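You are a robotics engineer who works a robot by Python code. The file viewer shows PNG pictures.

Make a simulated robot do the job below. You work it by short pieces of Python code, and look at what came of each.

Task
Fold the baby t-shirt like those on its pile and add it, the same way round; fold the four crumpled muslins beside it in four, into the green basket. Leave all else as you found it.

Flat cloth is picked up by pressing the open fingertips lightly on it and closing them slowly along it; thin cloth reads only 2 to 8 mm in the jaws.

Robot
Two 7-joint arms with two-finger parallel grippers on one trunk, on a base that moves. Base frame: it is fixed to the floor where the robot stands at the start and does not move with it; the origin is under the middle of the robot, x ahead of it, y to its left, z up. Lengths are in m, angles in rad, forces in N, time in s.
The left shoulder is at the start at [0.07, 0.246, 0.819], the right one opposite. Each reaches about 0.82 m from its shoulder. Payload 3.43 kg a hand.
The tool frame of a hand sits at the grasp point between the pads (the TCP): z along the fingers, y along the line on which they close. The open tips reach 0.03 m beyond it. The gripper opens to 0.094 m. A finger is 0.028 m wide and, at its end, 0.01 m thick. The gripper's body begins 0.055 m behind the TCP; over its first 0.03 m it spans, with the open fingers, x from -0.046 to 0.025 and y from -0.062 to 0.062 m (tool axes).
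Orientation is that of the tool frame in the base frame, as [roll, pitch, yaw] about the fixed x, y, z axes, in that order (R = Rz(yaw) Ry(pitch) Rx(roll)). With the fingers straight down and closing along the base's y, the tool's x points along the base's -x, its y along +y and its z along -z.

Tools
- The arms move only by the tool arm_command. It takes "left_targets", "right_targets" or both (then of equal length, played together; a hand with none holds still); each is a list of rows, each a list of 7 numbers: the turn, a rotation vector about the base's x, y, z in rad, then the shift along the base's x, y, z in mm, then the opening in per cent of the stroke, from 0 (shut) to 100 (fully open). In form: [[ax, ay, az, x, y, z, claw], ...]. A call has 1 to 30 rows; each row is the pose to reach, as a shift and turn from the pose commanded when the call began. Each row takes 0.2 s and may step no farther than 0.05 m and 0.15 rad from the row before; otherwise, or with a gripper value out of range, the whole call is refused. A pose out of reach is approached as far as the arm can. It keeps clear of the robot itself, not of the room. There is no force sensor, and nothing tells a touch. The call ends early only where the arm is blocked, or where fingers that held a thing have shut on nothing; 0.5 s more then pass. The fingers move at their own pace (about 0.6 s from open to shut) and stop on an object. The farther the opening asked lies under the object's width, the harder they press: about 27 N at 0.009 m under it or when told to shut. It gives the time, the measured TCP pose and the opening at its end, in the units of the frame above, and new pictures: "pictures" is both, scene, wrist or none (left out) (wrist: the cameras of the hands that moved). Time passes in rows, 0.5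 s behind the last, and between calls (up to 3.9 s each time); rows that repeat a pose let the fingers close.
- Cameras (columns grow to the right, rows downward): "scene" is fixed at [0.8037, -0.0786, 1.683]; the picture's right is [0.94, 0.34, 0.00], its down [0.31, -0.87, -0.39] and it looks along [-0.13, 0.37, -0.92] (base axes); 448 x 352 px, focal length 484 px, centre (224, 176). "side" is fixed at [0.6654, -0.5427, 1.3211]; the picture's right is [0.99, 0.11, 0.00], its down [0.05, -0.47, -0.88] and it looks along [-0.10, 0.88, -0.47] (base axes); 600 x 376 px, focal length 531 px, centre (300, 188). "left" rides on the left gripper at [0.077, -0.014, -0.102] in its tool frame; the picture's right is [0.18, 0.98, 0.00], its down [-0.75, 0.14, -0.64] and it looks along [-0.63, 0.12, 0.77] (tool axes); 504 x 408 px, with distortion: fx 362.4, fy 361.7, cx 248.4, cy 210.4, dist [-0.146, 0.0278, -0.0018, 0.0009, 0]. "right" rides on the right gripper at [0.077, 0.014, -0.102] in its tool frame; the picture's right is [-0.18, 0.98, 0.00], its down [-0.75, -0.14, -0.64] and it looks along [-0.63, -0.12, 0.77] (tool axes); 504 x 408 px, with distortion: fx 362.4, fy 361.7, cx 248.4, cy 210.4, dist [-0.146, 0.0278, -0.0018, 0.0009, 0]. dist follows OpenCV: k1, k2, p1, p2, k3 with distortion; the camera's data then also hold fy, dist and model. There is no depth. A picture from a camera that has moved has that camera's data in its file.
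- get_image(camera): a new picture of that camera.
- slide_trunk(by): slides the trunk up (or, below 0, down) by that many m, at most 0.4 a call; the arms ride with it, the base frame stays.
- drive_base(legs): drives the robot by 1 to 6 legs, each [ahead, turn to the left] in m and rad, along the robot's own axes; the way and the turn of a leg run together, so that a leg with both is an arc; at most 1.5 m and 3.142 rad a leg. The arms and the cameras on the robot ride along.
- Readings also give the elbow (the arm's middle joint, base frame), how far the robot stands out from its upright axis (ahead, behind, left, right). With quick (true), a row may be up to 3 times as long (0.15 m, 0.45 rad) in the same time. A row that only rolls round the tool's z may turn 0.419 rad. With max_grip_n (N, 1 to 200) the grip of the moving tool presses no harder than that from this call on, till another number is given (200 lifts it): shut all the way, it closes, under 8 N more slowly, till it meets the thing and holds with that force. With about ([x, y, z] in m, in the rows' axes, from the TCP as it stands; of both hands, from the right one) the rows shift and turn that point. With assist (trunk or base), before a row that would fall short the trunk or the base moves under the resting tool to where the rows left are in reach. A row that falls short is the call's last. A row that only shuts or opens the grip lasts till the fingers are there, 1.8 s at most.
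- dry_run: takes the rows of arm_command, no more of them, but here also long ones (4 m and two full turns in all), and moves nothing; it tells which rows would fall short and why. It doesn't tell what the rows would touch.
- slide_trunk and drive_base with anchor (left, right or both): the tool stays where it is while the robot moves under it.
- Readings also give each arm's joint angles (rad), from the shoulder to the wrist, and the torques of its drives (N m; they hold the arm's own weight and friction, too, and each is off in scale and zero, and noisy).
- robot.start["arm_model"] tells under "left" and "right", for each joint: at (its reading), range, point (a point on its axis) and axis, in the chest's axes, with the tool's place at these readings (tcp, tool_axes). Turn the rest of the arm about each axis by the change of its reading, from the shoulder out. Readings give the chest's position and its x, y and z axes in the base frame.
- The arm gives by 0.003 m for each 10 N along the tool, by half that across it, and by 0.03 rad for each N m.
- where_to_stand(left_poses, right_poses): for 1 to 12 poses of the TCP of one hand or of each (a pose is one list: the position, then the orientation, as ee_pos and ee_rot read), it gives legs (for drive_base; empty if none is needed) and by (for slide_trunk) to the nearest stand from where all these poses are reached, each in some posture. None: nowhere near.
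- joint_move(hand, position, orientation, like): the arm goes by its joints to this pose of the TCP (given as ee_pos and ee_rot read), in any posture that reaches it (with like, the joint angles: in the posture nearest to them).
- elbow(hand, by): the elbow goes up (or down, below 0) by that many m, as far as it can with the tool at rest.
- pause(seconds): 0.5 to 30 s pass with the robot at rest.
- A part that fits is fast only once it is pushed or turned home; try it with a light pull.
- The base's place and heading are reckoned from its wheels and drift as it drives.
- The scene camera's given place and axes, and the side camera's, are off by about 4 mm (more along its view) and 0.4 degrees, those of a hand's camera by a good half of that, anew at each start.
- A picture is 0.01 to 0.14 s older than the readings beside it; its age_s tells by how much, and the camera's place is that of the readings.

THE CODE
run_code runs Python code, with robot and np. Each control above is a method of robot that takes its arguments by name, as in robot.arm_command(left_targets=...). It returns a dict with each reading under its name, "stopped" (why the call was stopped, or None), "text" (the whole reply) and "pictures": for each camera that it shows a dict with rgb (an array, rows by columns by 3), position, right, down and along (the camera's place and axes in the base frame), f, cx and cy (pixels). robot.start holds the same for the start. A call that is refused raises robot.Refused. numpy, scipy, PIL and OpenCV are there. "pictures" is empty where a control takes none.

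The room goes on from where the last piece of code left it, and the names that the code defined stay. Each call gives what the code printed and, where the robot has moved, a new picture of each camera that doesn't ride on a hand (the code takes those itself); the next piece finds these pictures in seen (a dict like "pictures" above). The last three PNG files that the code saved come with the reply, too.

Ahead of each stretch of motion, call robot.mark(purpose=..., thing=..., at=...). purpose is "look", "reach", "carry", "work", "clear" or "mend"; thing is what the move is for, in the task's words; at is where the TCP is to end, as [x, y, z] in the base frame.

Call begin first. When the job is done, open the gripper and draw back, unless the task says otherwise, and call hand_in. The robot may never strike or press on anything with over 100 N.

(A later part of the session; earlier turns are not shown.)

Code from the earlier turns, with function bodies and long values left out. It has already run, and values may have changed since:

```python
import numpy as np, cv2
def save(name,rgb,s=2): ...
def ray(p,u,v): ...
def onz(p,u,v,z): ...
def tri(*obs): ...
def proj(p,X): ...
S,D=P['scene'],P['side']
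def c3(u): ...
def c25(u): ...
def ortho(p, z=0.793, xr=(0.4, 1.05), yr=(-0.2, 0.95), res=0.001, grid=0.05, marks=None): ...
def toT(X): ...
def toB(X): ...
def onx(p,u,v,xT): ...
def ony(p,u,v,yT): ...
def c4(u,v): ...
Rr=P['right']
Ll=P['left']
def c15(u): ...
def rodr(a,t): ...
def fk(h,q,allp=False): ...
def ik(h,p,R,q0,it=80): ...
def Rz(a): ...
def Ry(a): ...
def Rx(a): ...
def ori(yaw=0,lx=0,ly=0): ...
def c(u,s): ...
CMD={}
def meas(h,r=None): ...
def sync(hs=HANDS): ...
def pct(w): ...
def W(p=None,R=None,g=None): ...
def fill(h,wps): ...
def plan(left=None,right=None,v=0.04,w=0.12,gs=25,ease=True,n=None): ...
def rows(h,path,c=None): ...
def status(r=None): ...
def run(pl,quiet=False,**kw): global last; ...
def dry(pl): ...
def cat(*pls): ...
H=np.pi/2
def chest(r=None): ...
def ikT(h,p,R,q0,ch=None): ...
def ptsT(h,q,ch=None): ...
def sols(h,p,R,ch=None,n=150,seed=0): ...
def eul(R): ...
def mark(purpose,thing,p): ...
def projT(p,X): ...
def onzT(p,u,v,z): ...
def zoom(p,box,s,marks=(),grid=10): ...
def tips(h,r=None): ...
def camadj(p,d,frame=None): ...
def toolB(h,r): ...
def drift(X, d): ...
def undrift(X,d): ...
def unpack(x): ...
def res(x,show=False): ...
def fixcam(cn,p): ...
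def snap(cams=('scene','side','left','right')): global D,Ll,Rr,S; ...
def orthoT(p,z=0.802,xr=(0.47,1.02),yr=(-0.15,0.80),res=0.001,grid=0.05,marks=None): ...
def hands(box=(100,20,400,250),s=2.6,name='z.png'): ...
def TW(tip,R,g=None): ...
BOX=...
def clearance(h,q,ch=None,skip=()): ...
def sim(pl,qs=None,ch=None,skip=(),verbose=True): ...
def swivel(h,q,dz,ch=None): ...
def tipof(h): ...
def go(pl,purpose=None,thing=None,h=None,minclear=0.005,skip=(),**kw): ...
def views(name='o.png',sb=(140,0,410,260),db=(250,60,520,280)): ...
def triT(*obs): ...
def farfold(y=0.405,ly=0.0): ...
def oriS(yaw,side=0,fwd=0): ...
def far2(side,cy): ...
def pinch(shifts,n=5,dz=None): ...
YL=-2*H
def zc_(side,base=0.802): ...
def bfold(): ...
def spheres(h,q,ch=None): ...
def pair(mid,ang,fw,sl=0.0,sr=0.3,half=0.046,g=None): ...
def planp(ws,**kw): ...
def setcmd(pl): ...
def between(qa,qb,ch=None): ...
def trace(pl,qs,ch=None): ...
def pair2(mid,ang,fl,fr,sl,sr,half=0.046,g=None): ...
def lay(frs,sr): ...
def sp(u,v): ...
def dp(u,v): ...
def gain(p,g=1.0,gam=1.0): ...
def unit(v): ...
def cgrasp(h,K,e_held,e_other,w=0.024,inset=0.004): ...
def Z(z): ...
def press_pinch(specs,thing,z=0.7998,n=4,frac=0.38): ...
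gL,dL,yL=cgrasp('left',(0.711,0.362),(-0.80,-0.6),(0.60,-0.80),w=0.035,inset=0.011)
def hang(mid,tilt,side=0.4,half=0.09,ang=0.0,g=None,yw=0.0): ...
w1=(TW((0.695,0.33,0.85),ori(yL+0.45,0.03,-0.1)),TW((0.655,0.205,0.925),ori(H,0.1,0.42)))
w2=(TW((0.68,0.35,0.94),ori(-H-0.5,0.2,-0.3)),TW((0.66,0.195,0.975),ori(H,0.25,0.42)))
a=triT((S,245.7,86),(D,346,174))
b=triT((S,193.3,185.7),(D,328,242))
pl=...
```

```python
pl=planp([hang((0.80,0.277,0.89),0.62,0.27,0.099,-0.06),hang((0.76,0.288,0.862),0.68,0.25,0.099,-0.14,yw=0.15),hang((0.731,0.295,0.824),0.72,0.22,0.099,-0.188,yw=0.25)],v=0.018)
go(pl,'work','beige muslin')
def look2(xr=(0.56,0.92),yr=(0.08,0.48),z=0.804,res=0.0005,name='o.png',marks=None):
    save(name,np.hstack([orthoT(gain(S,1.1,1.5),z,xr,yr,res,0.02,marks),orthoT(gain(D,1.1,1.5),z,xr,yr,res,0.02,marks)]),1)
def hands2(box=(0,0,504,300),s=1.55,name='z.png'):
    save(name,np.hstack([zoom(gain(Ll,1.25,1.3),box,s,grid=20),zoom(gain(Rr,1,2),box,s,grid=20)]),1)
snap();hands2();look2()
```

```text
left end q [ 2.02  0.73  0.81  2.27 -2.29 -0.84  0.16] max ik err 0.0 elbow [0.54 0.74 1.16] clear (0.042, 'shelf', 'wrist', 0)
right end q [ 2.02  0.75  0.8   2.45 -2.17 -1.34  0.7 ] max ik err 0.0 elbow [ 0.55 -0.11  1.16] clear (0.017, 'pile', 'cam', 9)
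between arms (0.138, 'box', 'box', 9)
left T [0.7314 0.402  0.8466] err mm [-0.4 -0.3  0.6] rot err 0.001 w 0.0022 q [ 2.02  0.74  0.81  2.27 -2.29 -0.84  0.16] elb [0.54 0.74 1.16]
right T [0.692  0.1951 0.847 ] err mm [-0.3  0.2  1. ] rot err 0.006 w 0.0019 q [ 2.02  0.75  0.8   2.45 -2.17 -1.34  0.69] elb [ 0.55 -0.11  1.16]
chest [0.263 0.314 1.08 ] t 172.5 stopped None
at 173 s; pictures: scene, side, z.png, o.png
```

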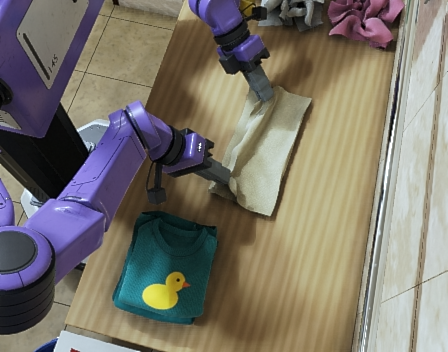

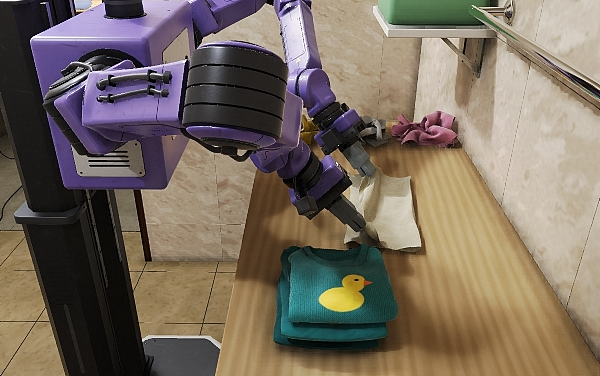

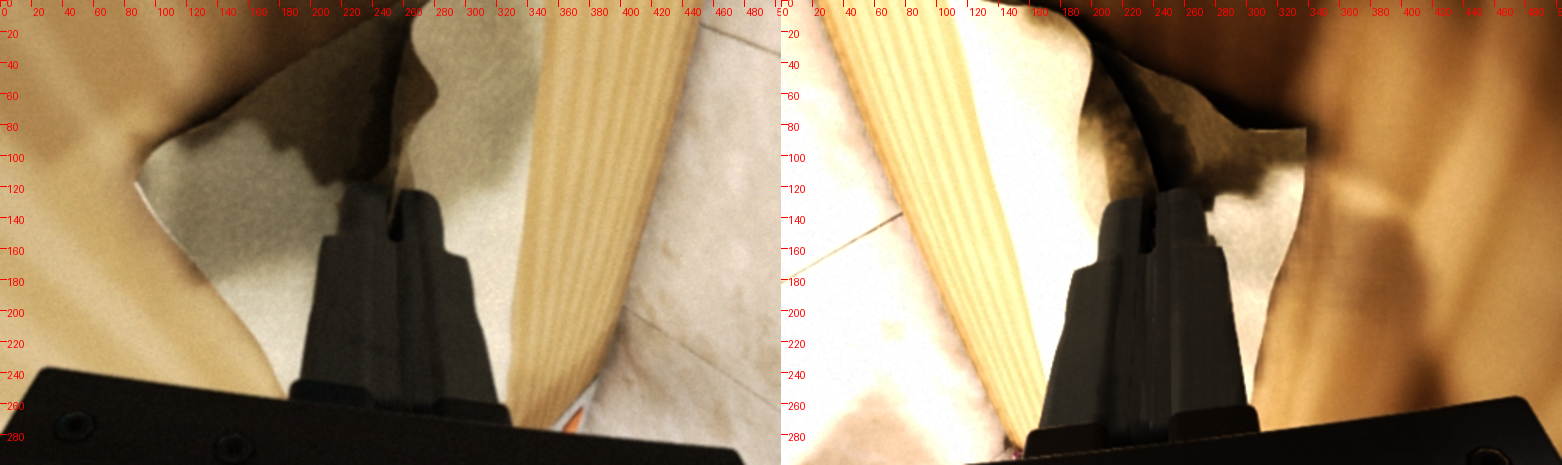

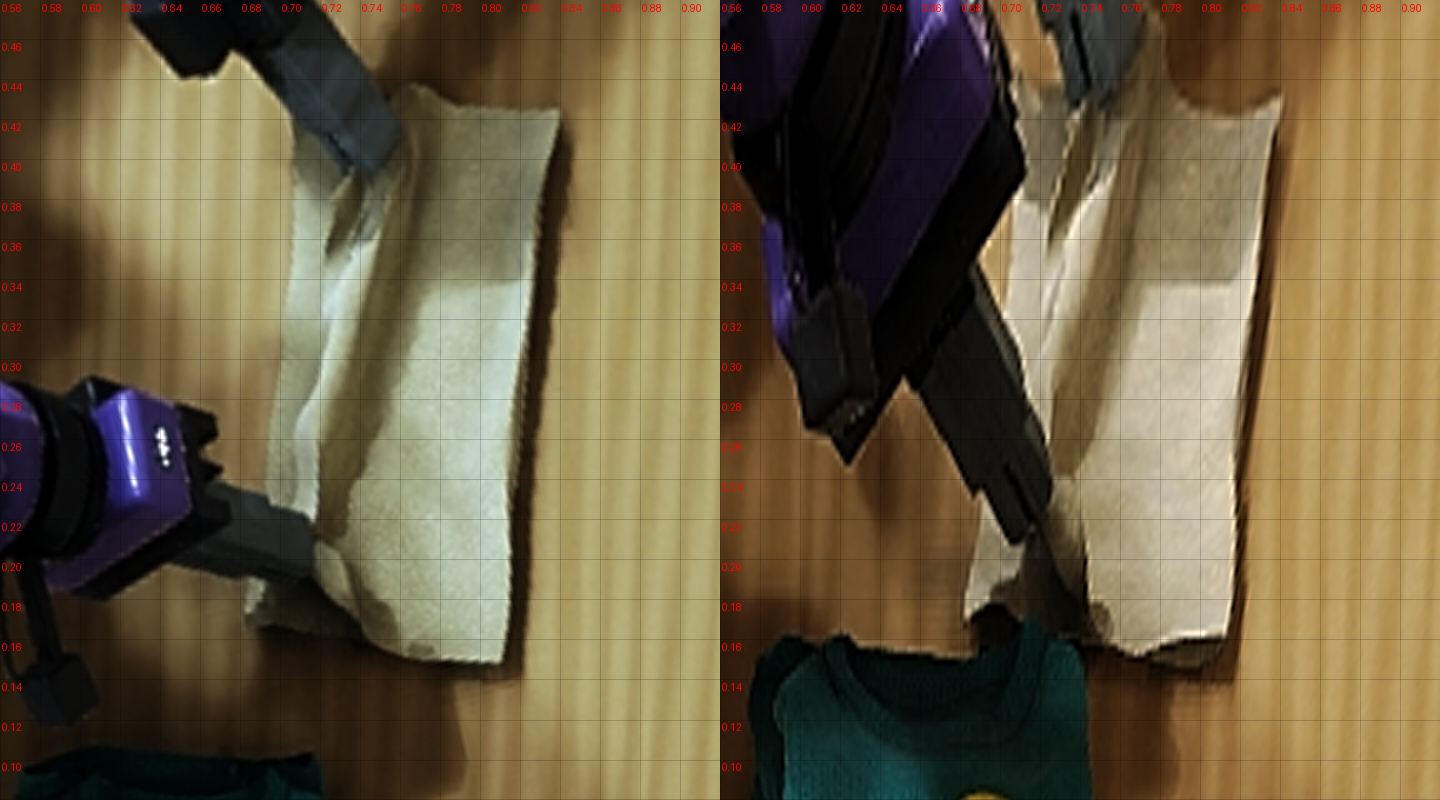

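```python
tl,tr=tipof('left'),tipof('right');Rl,Rr_=CMD['left'][1],CMD['right'][1]
pl=plan(left=[TW(tl+[-0.002,0.001,0],Rl,15),TW(tl+[-0.03,0.022,0.001],Rl,17),TW(tl+[-0.045,0.025,0.04],ori(-H-0.4,0.4,-0.2),25),TW((0.735,0.27,0.92),ori(YL-0.1,0.1,-0.2),34)],
        right=[TW(tr+[-0.002,-0.001,0],Rr_,15),TW(tr+[-0.03,-0.008,0.006],ori(H,0.62,0.1),17),TW(tr+[-0.04,-0.015,0.06],ori(H,0.4,0.15),25),TW((0.66,0.06,1.02),ori(H,0.2,0.25),34)],v=[0.015,0.015,0.03,0.04],w=0.13,gs=15)
go(pl,'clear','beige muslin')
snap();hands2();look2()
```

```text
left end q [ 2.07  0.27  1.2   1.69 -0.79 -1.29 -1.61] max ik err 0.0001 elbow [0.59 0.62 1.21] clear (0.042, 'table', 'body', 0)
right end q [ 2.81  1.41  0.79  2.25 -0.57 -1.81 -0.17] max ik err 0.0082 elbow [ 0.38 -0.21  1.14] clear (0.017, 'pile', 'cam', 0)
between arms (0.139, 'box', 'box', 0)
left T [0.7314 0.2751 0.9503] err mm [-0.6 -0.9  1. ] rot err 0.001 w 0.033 q [ 2.06  0.28  1.21  1.69 -0.79 -1.3  -1.61] elb [0.59 0.62 1.2 ]
right T [0.6539 0.0519 1.0491] err mm [-0.2 -0.7  0.6] rot err 0.004 w 0.033 q [ 2.63  1.43  0.99  2.25 -0.56 -1.86 -0.13] elb [ 0.38 -0.21  1.13]
chest [0.263 0.314 1.079] t 177.1 stopped None
at 177 s; pictures: scene, side, z.png, o.png
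```

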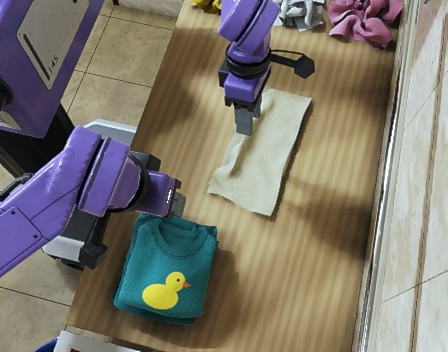

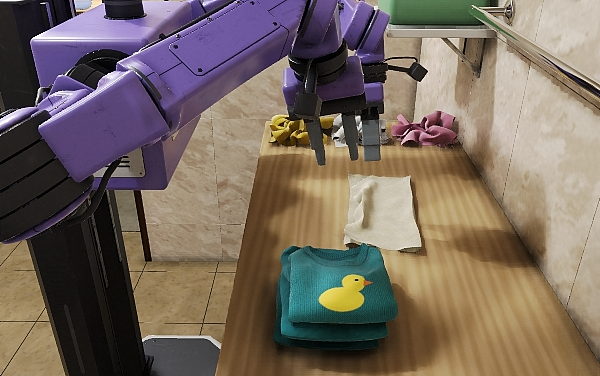

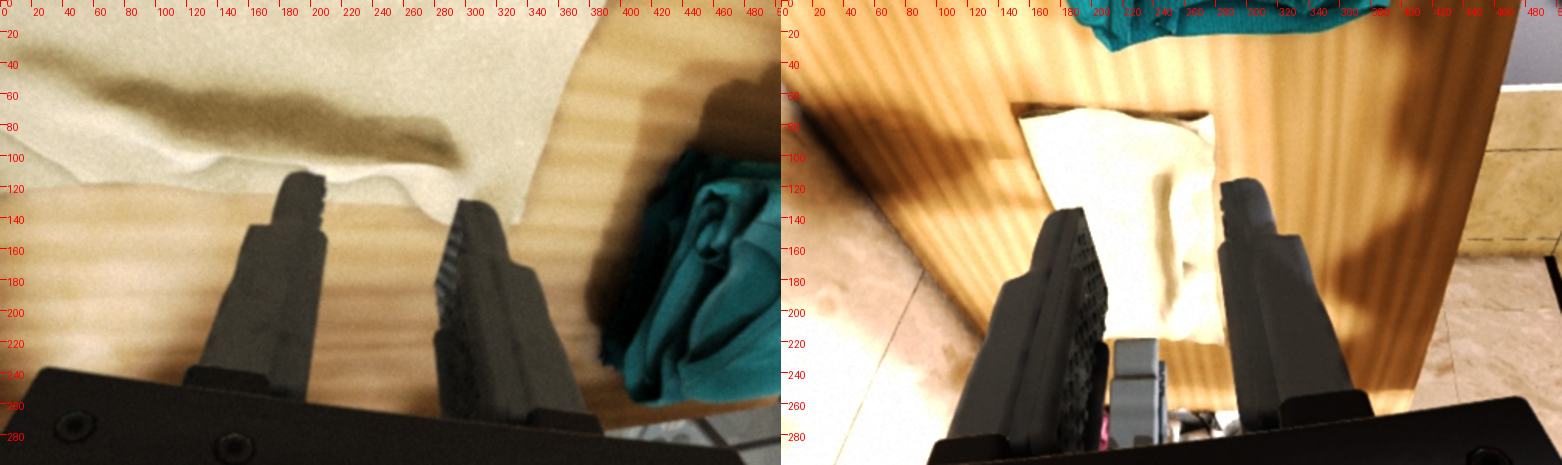

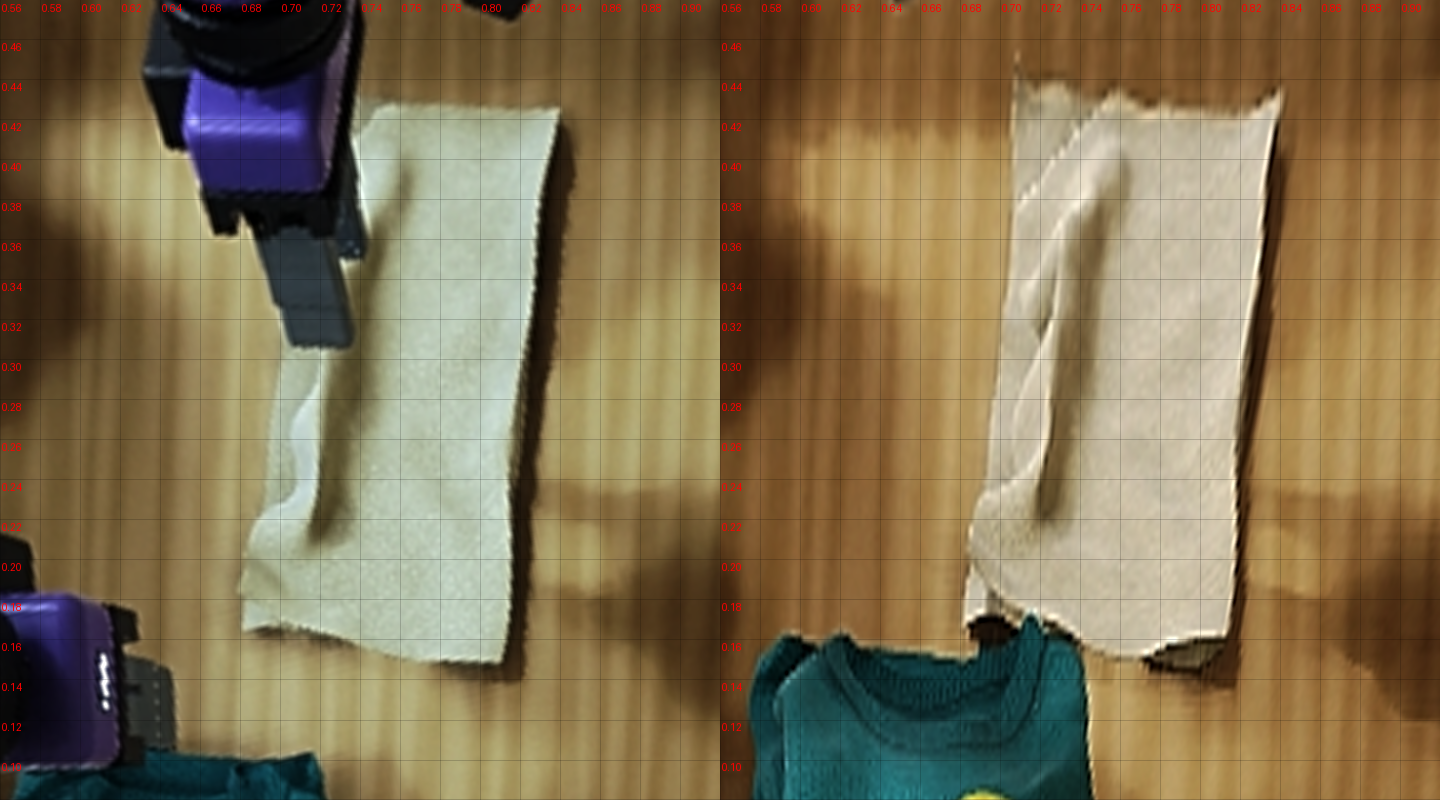

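```python
pl=plan(left=[TW((0.73,0.335,0.885),ori(-H-0.7,0.05,-0.05),32),TW((0.732,0.35,0.845),ori(-H-0.15,0.0,0.0),30)],v=0.03,w=0.13)
go(pl,'mend','beige muslin')
snap();save('z.png',np.hstack([zoom(gain(Ll,1.5,2.2),(0,0,504,280),2.2,grid=20),zoom(gain(D,1.1,2),(335,160,425,260),6.16,grid=10)]),1)
save('o.png',orthoT(gain(Ll,1.5,2.2),0.805,(0.66,0.86),(0.28,0.46),0.00025,0.02),1)
```

```text
left end q [ 2.24  0.15  0.78  1.72 -0.55 -1.12 -0.37] max ik err 0.0002 elbow [0.57 0.58 1.24] clear (0.073, 'shelf', 'fore', 13)
left T [0.732  0.3496 0.8761] err mm [ 0.  -0.4  1.1] rot err 0.002 w 0.0301 q [ 2.24  0.14  0.78  1.72 -0.55 -1.12 -0.38] elb [0.57 0.58 1.24]
right T [0.6537 0.0523 1.0492] err mm [-0.4 -0.3  0.7] rot err 0.004 w 0.033 q [ 2.63  1.44  0.99  2.25 -0.57 -1.85 -0.14] elb [ 0.38 -0.21  1.13]
chest [0.263 0.314 1.08 ] t 180.5 stopped None
at 181 s; pictures: scene, side, z.png, o.png
```

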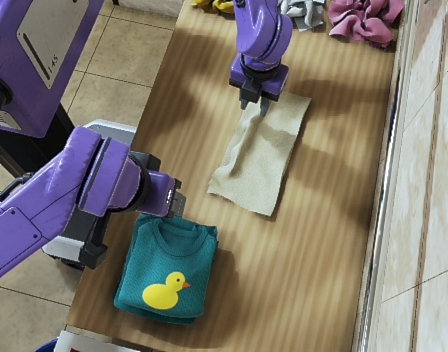

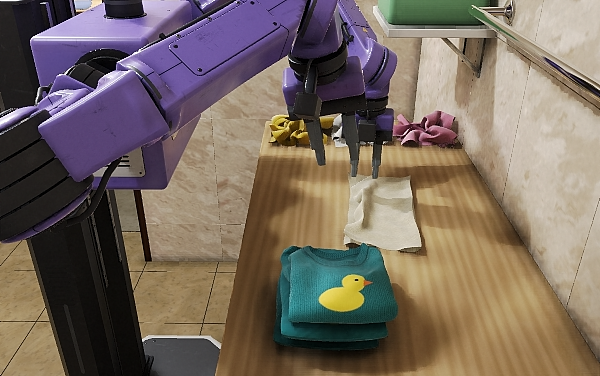

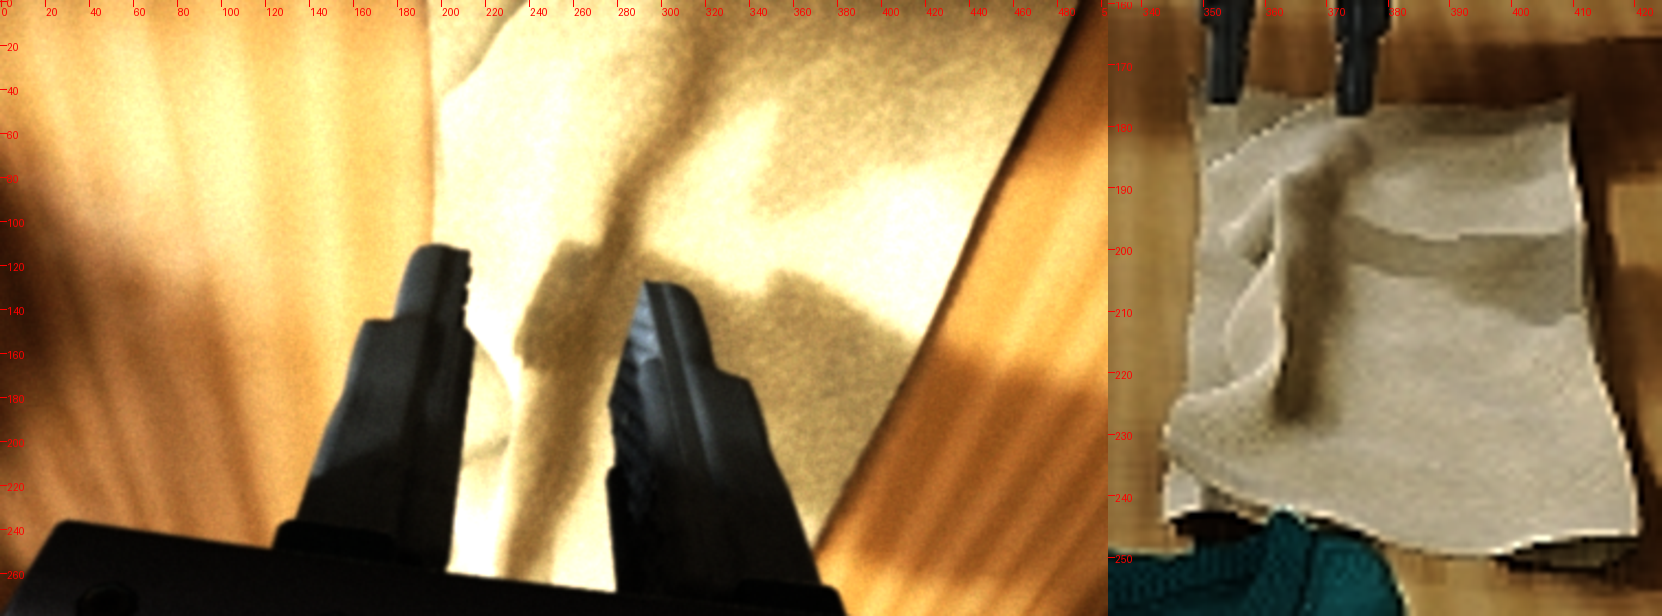

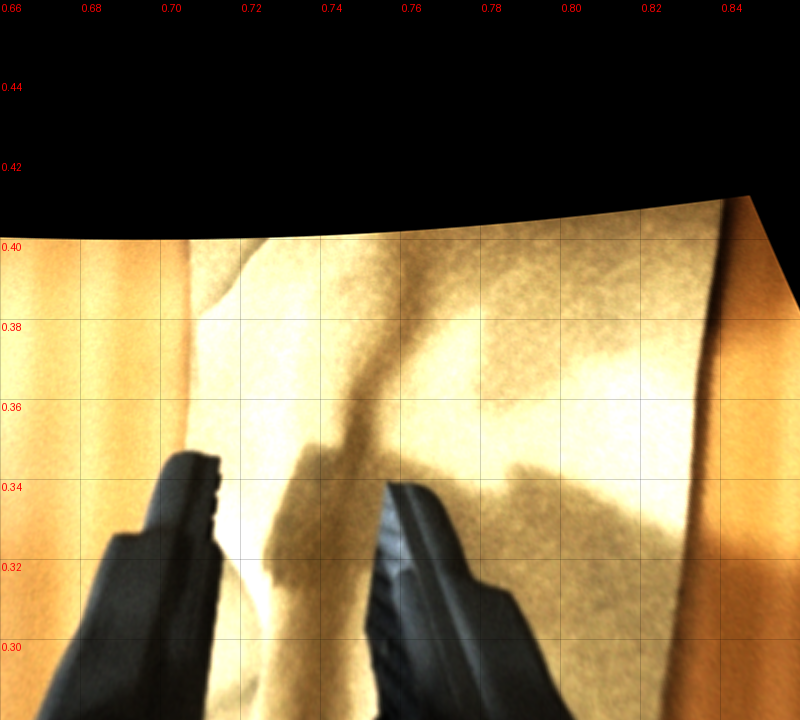

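```python
Rg=ori(-H-0.15)
pl=plan(left=[TW((0.734,0.354,0.8045),Rg,32),TW((0.734,0.354,0.804),Rg,30),TW((0.736,0.354,0.804),Rg,0)],v=0.02,gs=8)
go(pl,'mend','beige muslin')
go(plan(left=[TW((0.742,0.353,0.835),ori(-H-0.15,0.05)),TW((0.768,0.35,0.872),ori(-H-0.15,0.1))],v=0.02),'mend','beige muslin')
snap();save('z.png',np.hstack([zoom(gain(Ll,1.3,1.8),(0,0,504,280),2.2,grid=20),zoom(gain(D,1.1,2),(335,140,435,260),5.134,grid=10)]),1)
save('o.png',zoom(gain(S,1.1,1.5),(190,50,330,230),5),1)
```

```text
left end q [ 2.16  0.11  0.74  1.69 -0.63 -1.03 -0.39] max ik err 0.0 elbow [0.58 0.58 1.22] clear (0.062, 'shelf', 'fore', 6)
left T [0.7353 0.3535 0.8351] err mm [-0.7 -0.5  1.1] rot err 0.002 w 0.0022 q [ 2.17  0.11  0.73  1.7  -0.62 -1.03 -0.39] elb [0.58 0.58 1.23]
right T [0.6537 0.0523 1.0492] err mm [-0.4 -0.3  0.7] rot err 0.004 w 0.033 q [ 2.63  1.44  0.99  2.25 -0.57 -1.85 -0.14] elb [ 0.38 -0.21  1.13]
chest [0.263 0.314 1.08 ] t 182.8 stopped None
left end q [ 2.28  0.13  0.77  1.66 -0.57 -1.11 -0.39] max ik err 0.0 elbow [0.56 0.58 1.25] clear (0.066, 'shelf', 'fore', 0)
left T [0.7645 0.3493 0.9026] err mm [-0.5 -0.7  0.7] rot err 0.004 w 0.0022 q [ 2.28  0.13  0.78  1.66 -0.57 -1.12 -0.39] elb [0.56 0.58 1.25]
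right T [0.6539 0.0522 1.0491] err mm [-0.2 -0.4  0.6] rot err 0.004 w 0.033 q [ 2.63  1.43  0.99  2.25 -0.56 -1.86 -0.14] elb [ 0.39 -0.21  1.13]
chest [0.263 0.314 1.079] t 184.3 stopped None
at 184 s; pictures: scene, side, z.png, o.png
```

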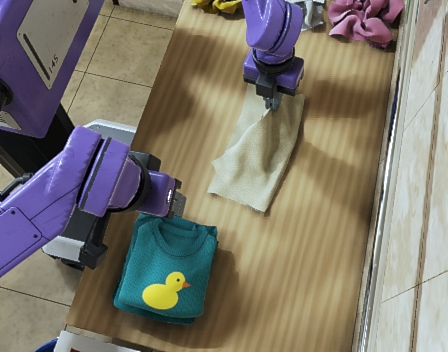

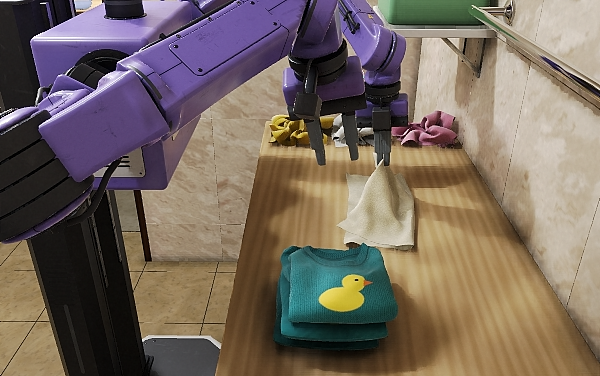

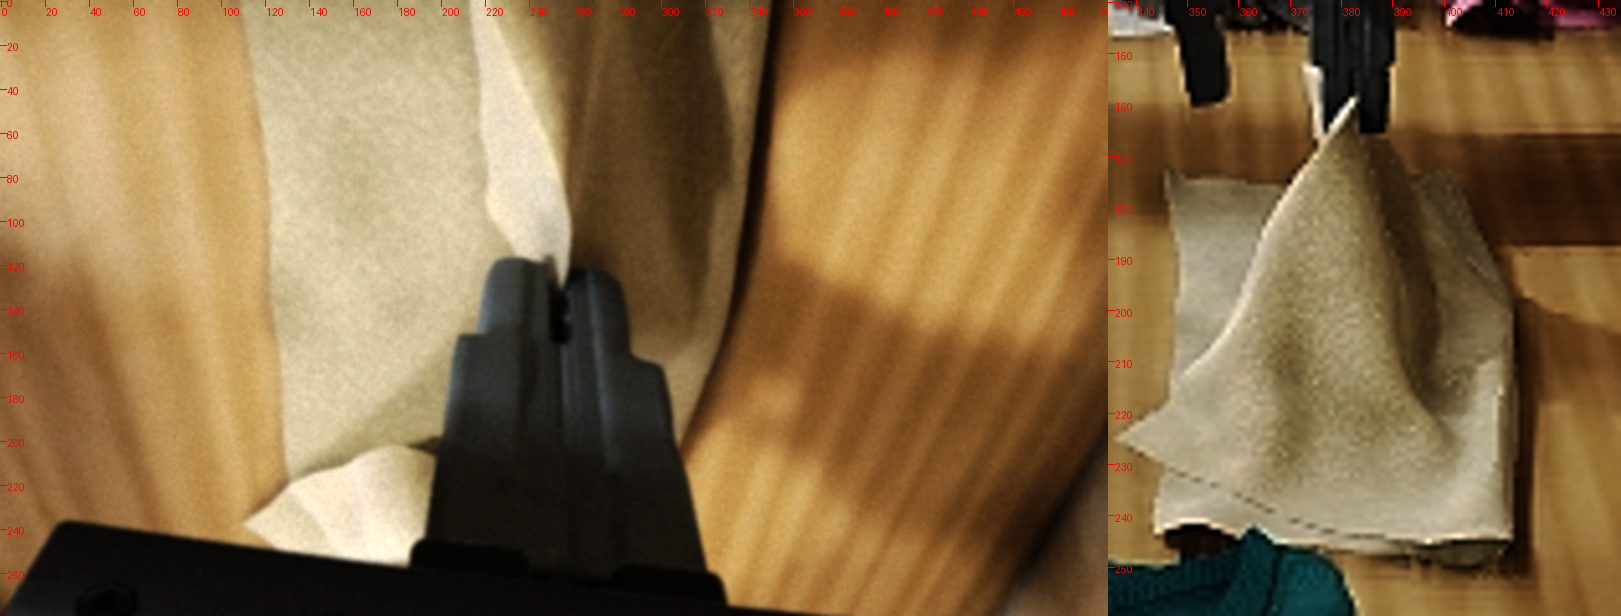

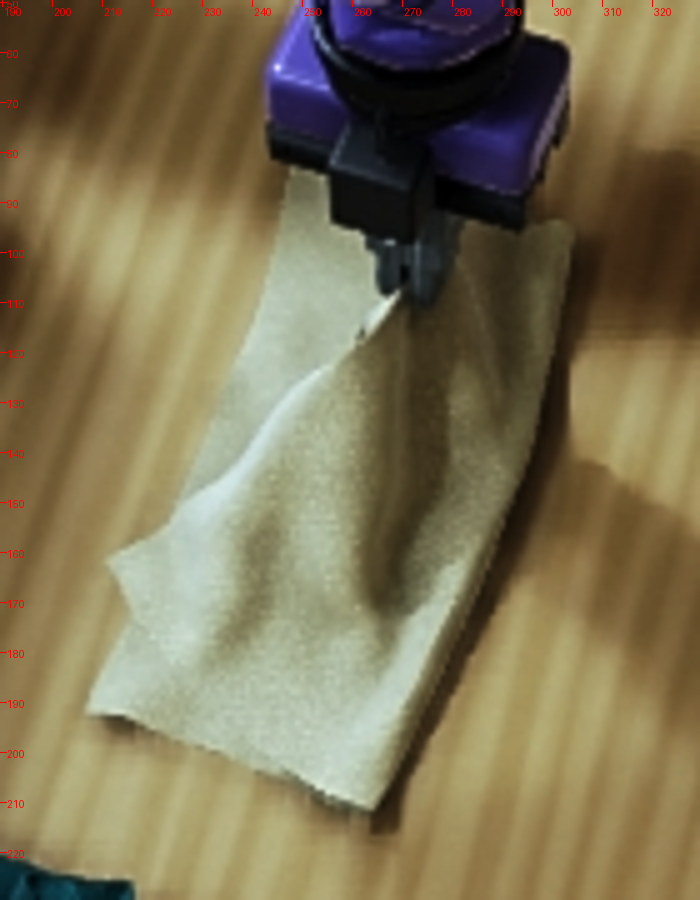

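```python
go(plan(left=[TW((0.74,0.362,0.858),Rg),TW((0.724,0.362,0.835),Rg),TW((0.732,0.351,0.807),Rg)],v=0.016),'mend','beige muslin')
snap();save('z.png',np.hstack([zoom(gain(Ll,1.3,1.8),(0,0,504,280),2.2,grid=20),zoom(gain(Rr,1.0,4),(130,50,330,250),3.08,grid=20)]),1);look2()
```

```text
left end q [ 2.17  0.11  0.74  1.7  -0.62 -1.03 -0.38] max ik err 0.0002 elbow [0.58 0.58 1.23] clear (0.066, 'shelf', 'fore', 1)
left T [0.7311 0.3509 0.8379] err mm [-0.9 -0.1  0.9] rot err 0.003 w 0.0022 q [ 2.18  0.11  0.74  1.71 -0.62 -1.03 -0.37] elb [0.58 0.58 1.23]
right T [0.6537 0.0523 1.0493] err mm [-0.4 -0.3  0.8] rot err 0.004 w 0.033 q [ 2.63  1.43  0.99  2.25 -0.56 -1.86 -0.13] elb [ 0.39 -0.21  1.13]
chest [0.263 0.314 1.079] t 186.5 stopped None
at 187 s; pictures: scene, side, z.png, o.png
```

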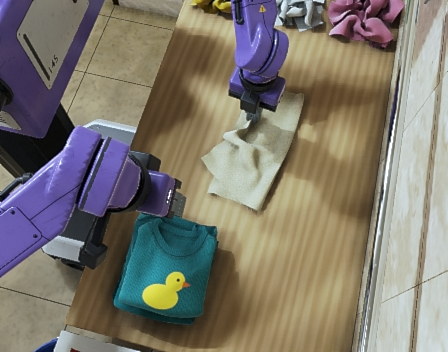

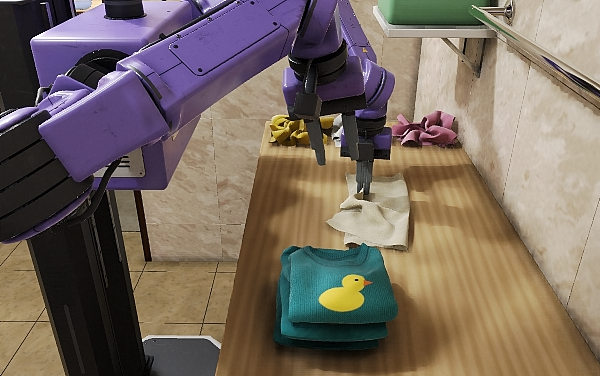

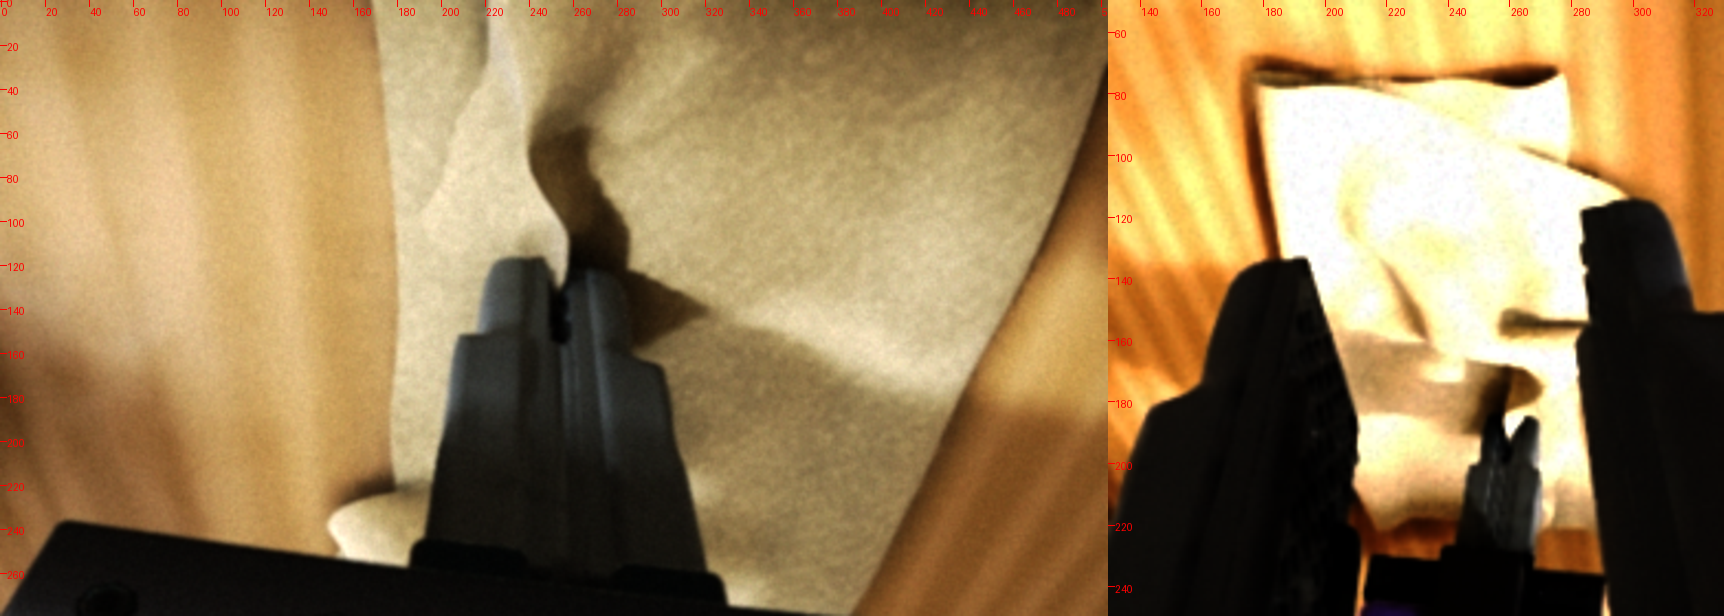

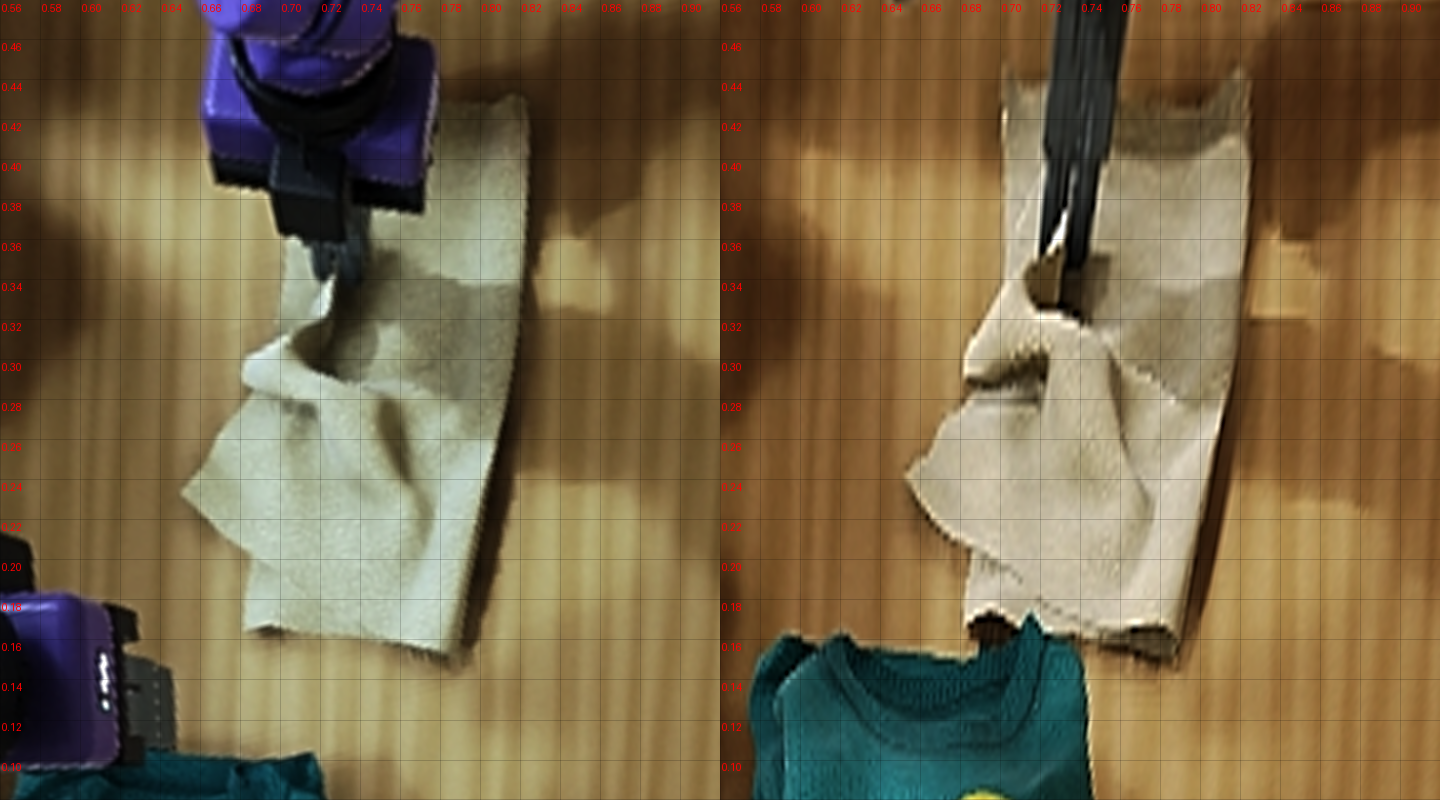

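```python
status()
```

```text
left T [0.7311 0.3509 0.8379] err mm [-0.9 -0.1  0.9] rot err 0.003 w 0.0022 q [ 2.18  0.11  0.74  1.71 -0.62 -1.03 -0.37] elb [0.58 0.58 1.23]
right T [0.6537 0.0523 1.0493] err mm [-0.4 -0.3  0.8] rot err 0.004 w 0.033 q [ 2.63  1.43  0.99  2.25 -0.56 -1.86 -0.13] elb [ 0.39 -0.21  1.13]
chest [0.263 0.314 1.079] t 186.5 stopped None
at 187 s; pictures: none, as the robot has not moved
```

```python
snap()
views('o.png')
look2(name='p.png')
save('z.png',np.hstack([np.asarray(gain(Ll,1.25,1.3)['rgb']),np.asarray(gain(Rr,1,1.6)['rgb'])]),1.6)
print(BOX)
```

```text
{'shelf': ((0.779, 0.499, 1.083), (1.0, 0.785, 1.098)), 'basket': ((0.778, 0.535, 1.098), (1.0, 0.79, 1.24)), 'bracket': ((0.92, 0.565, 1.0), (1.0, 0.74, 1.083)), 'rail': ((0.916, -0.6, 1.127), (0.95, 0.47, 1.16)), 'railpost': ((0.93, 0.425, 1.115), (1.0, 0.48, 1.17)), 'wall': ((0.998, -2, 0), (1.2, 2, 3)), 'table': ((0.503, -0.45, 0.76), (1.0, 0.766, 0.8)), 'pile': ((0.58, -0.09, 0.8), (0.738, 0.095, 0.882)), 'heaps': ((0.51, 0.6, 0.8), (1.0, 0.78, 0.865))}
at 187 s; pictures: o.png, p.png, z.png
```

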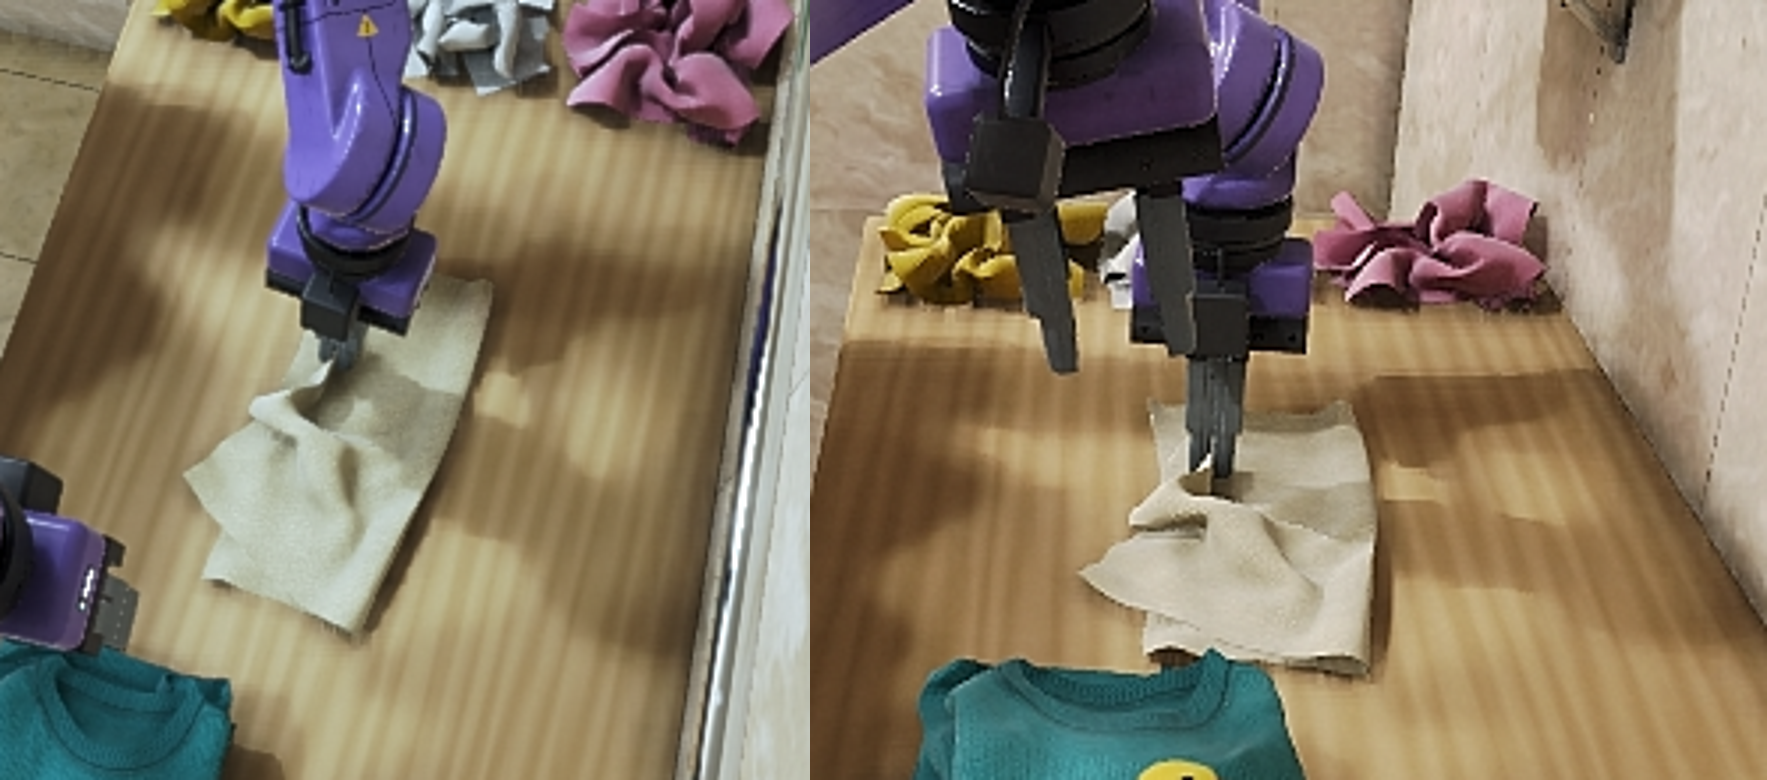

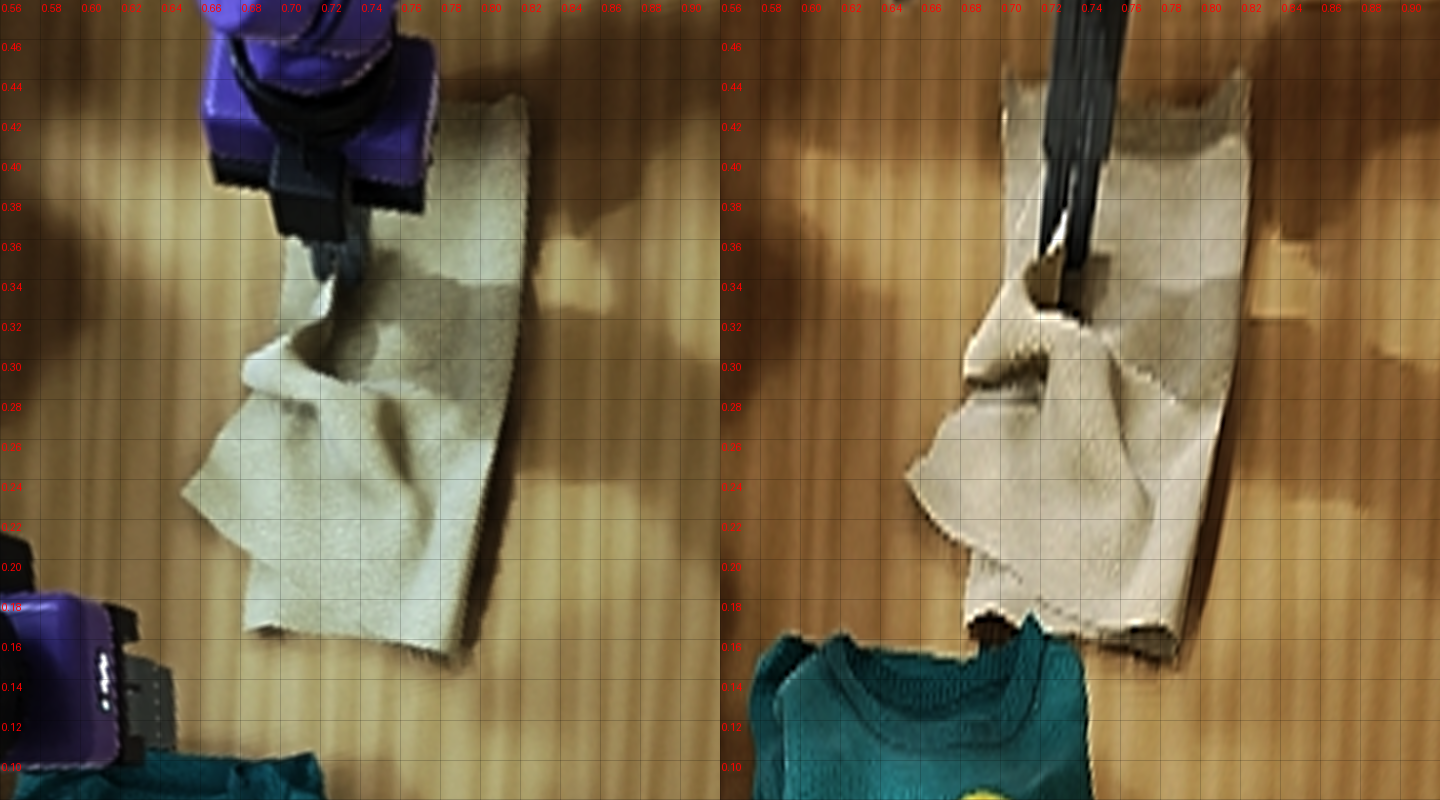

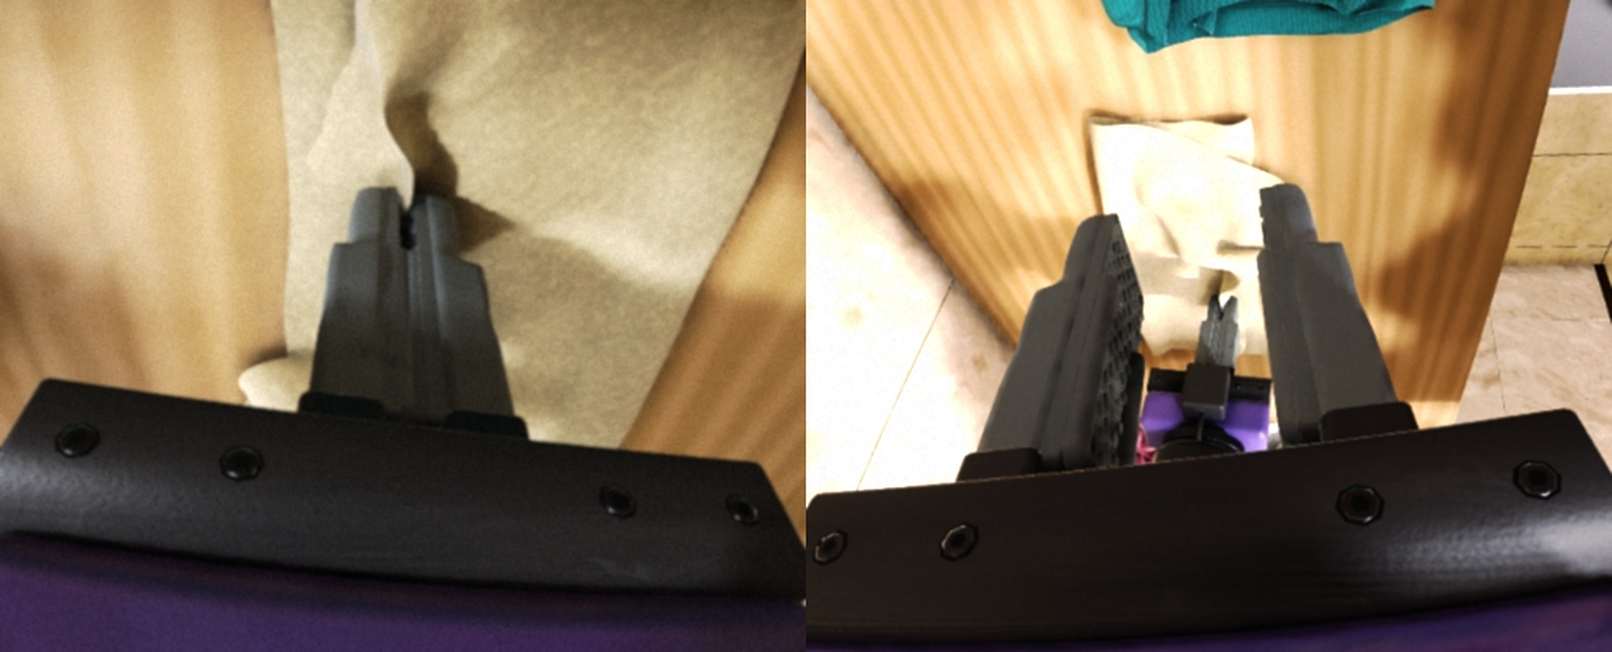

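```python
a=orthoT(gain(Ll,1.3,1.5),0.803,(0.66,0.86),(0.30,0.48),0.00025,0.02)
b=zoom(gain(D,1.1,1.6),(340,180,450,240),8,grid=10)
save('o.png',a,1);save('p.png',b,1)
save('z.png',zoom(gain(Rr,1,4),(180,50,340,250),5,grid=20),1)
```

```text
at 187 s; pictures: o.png, p.png, z.png
```

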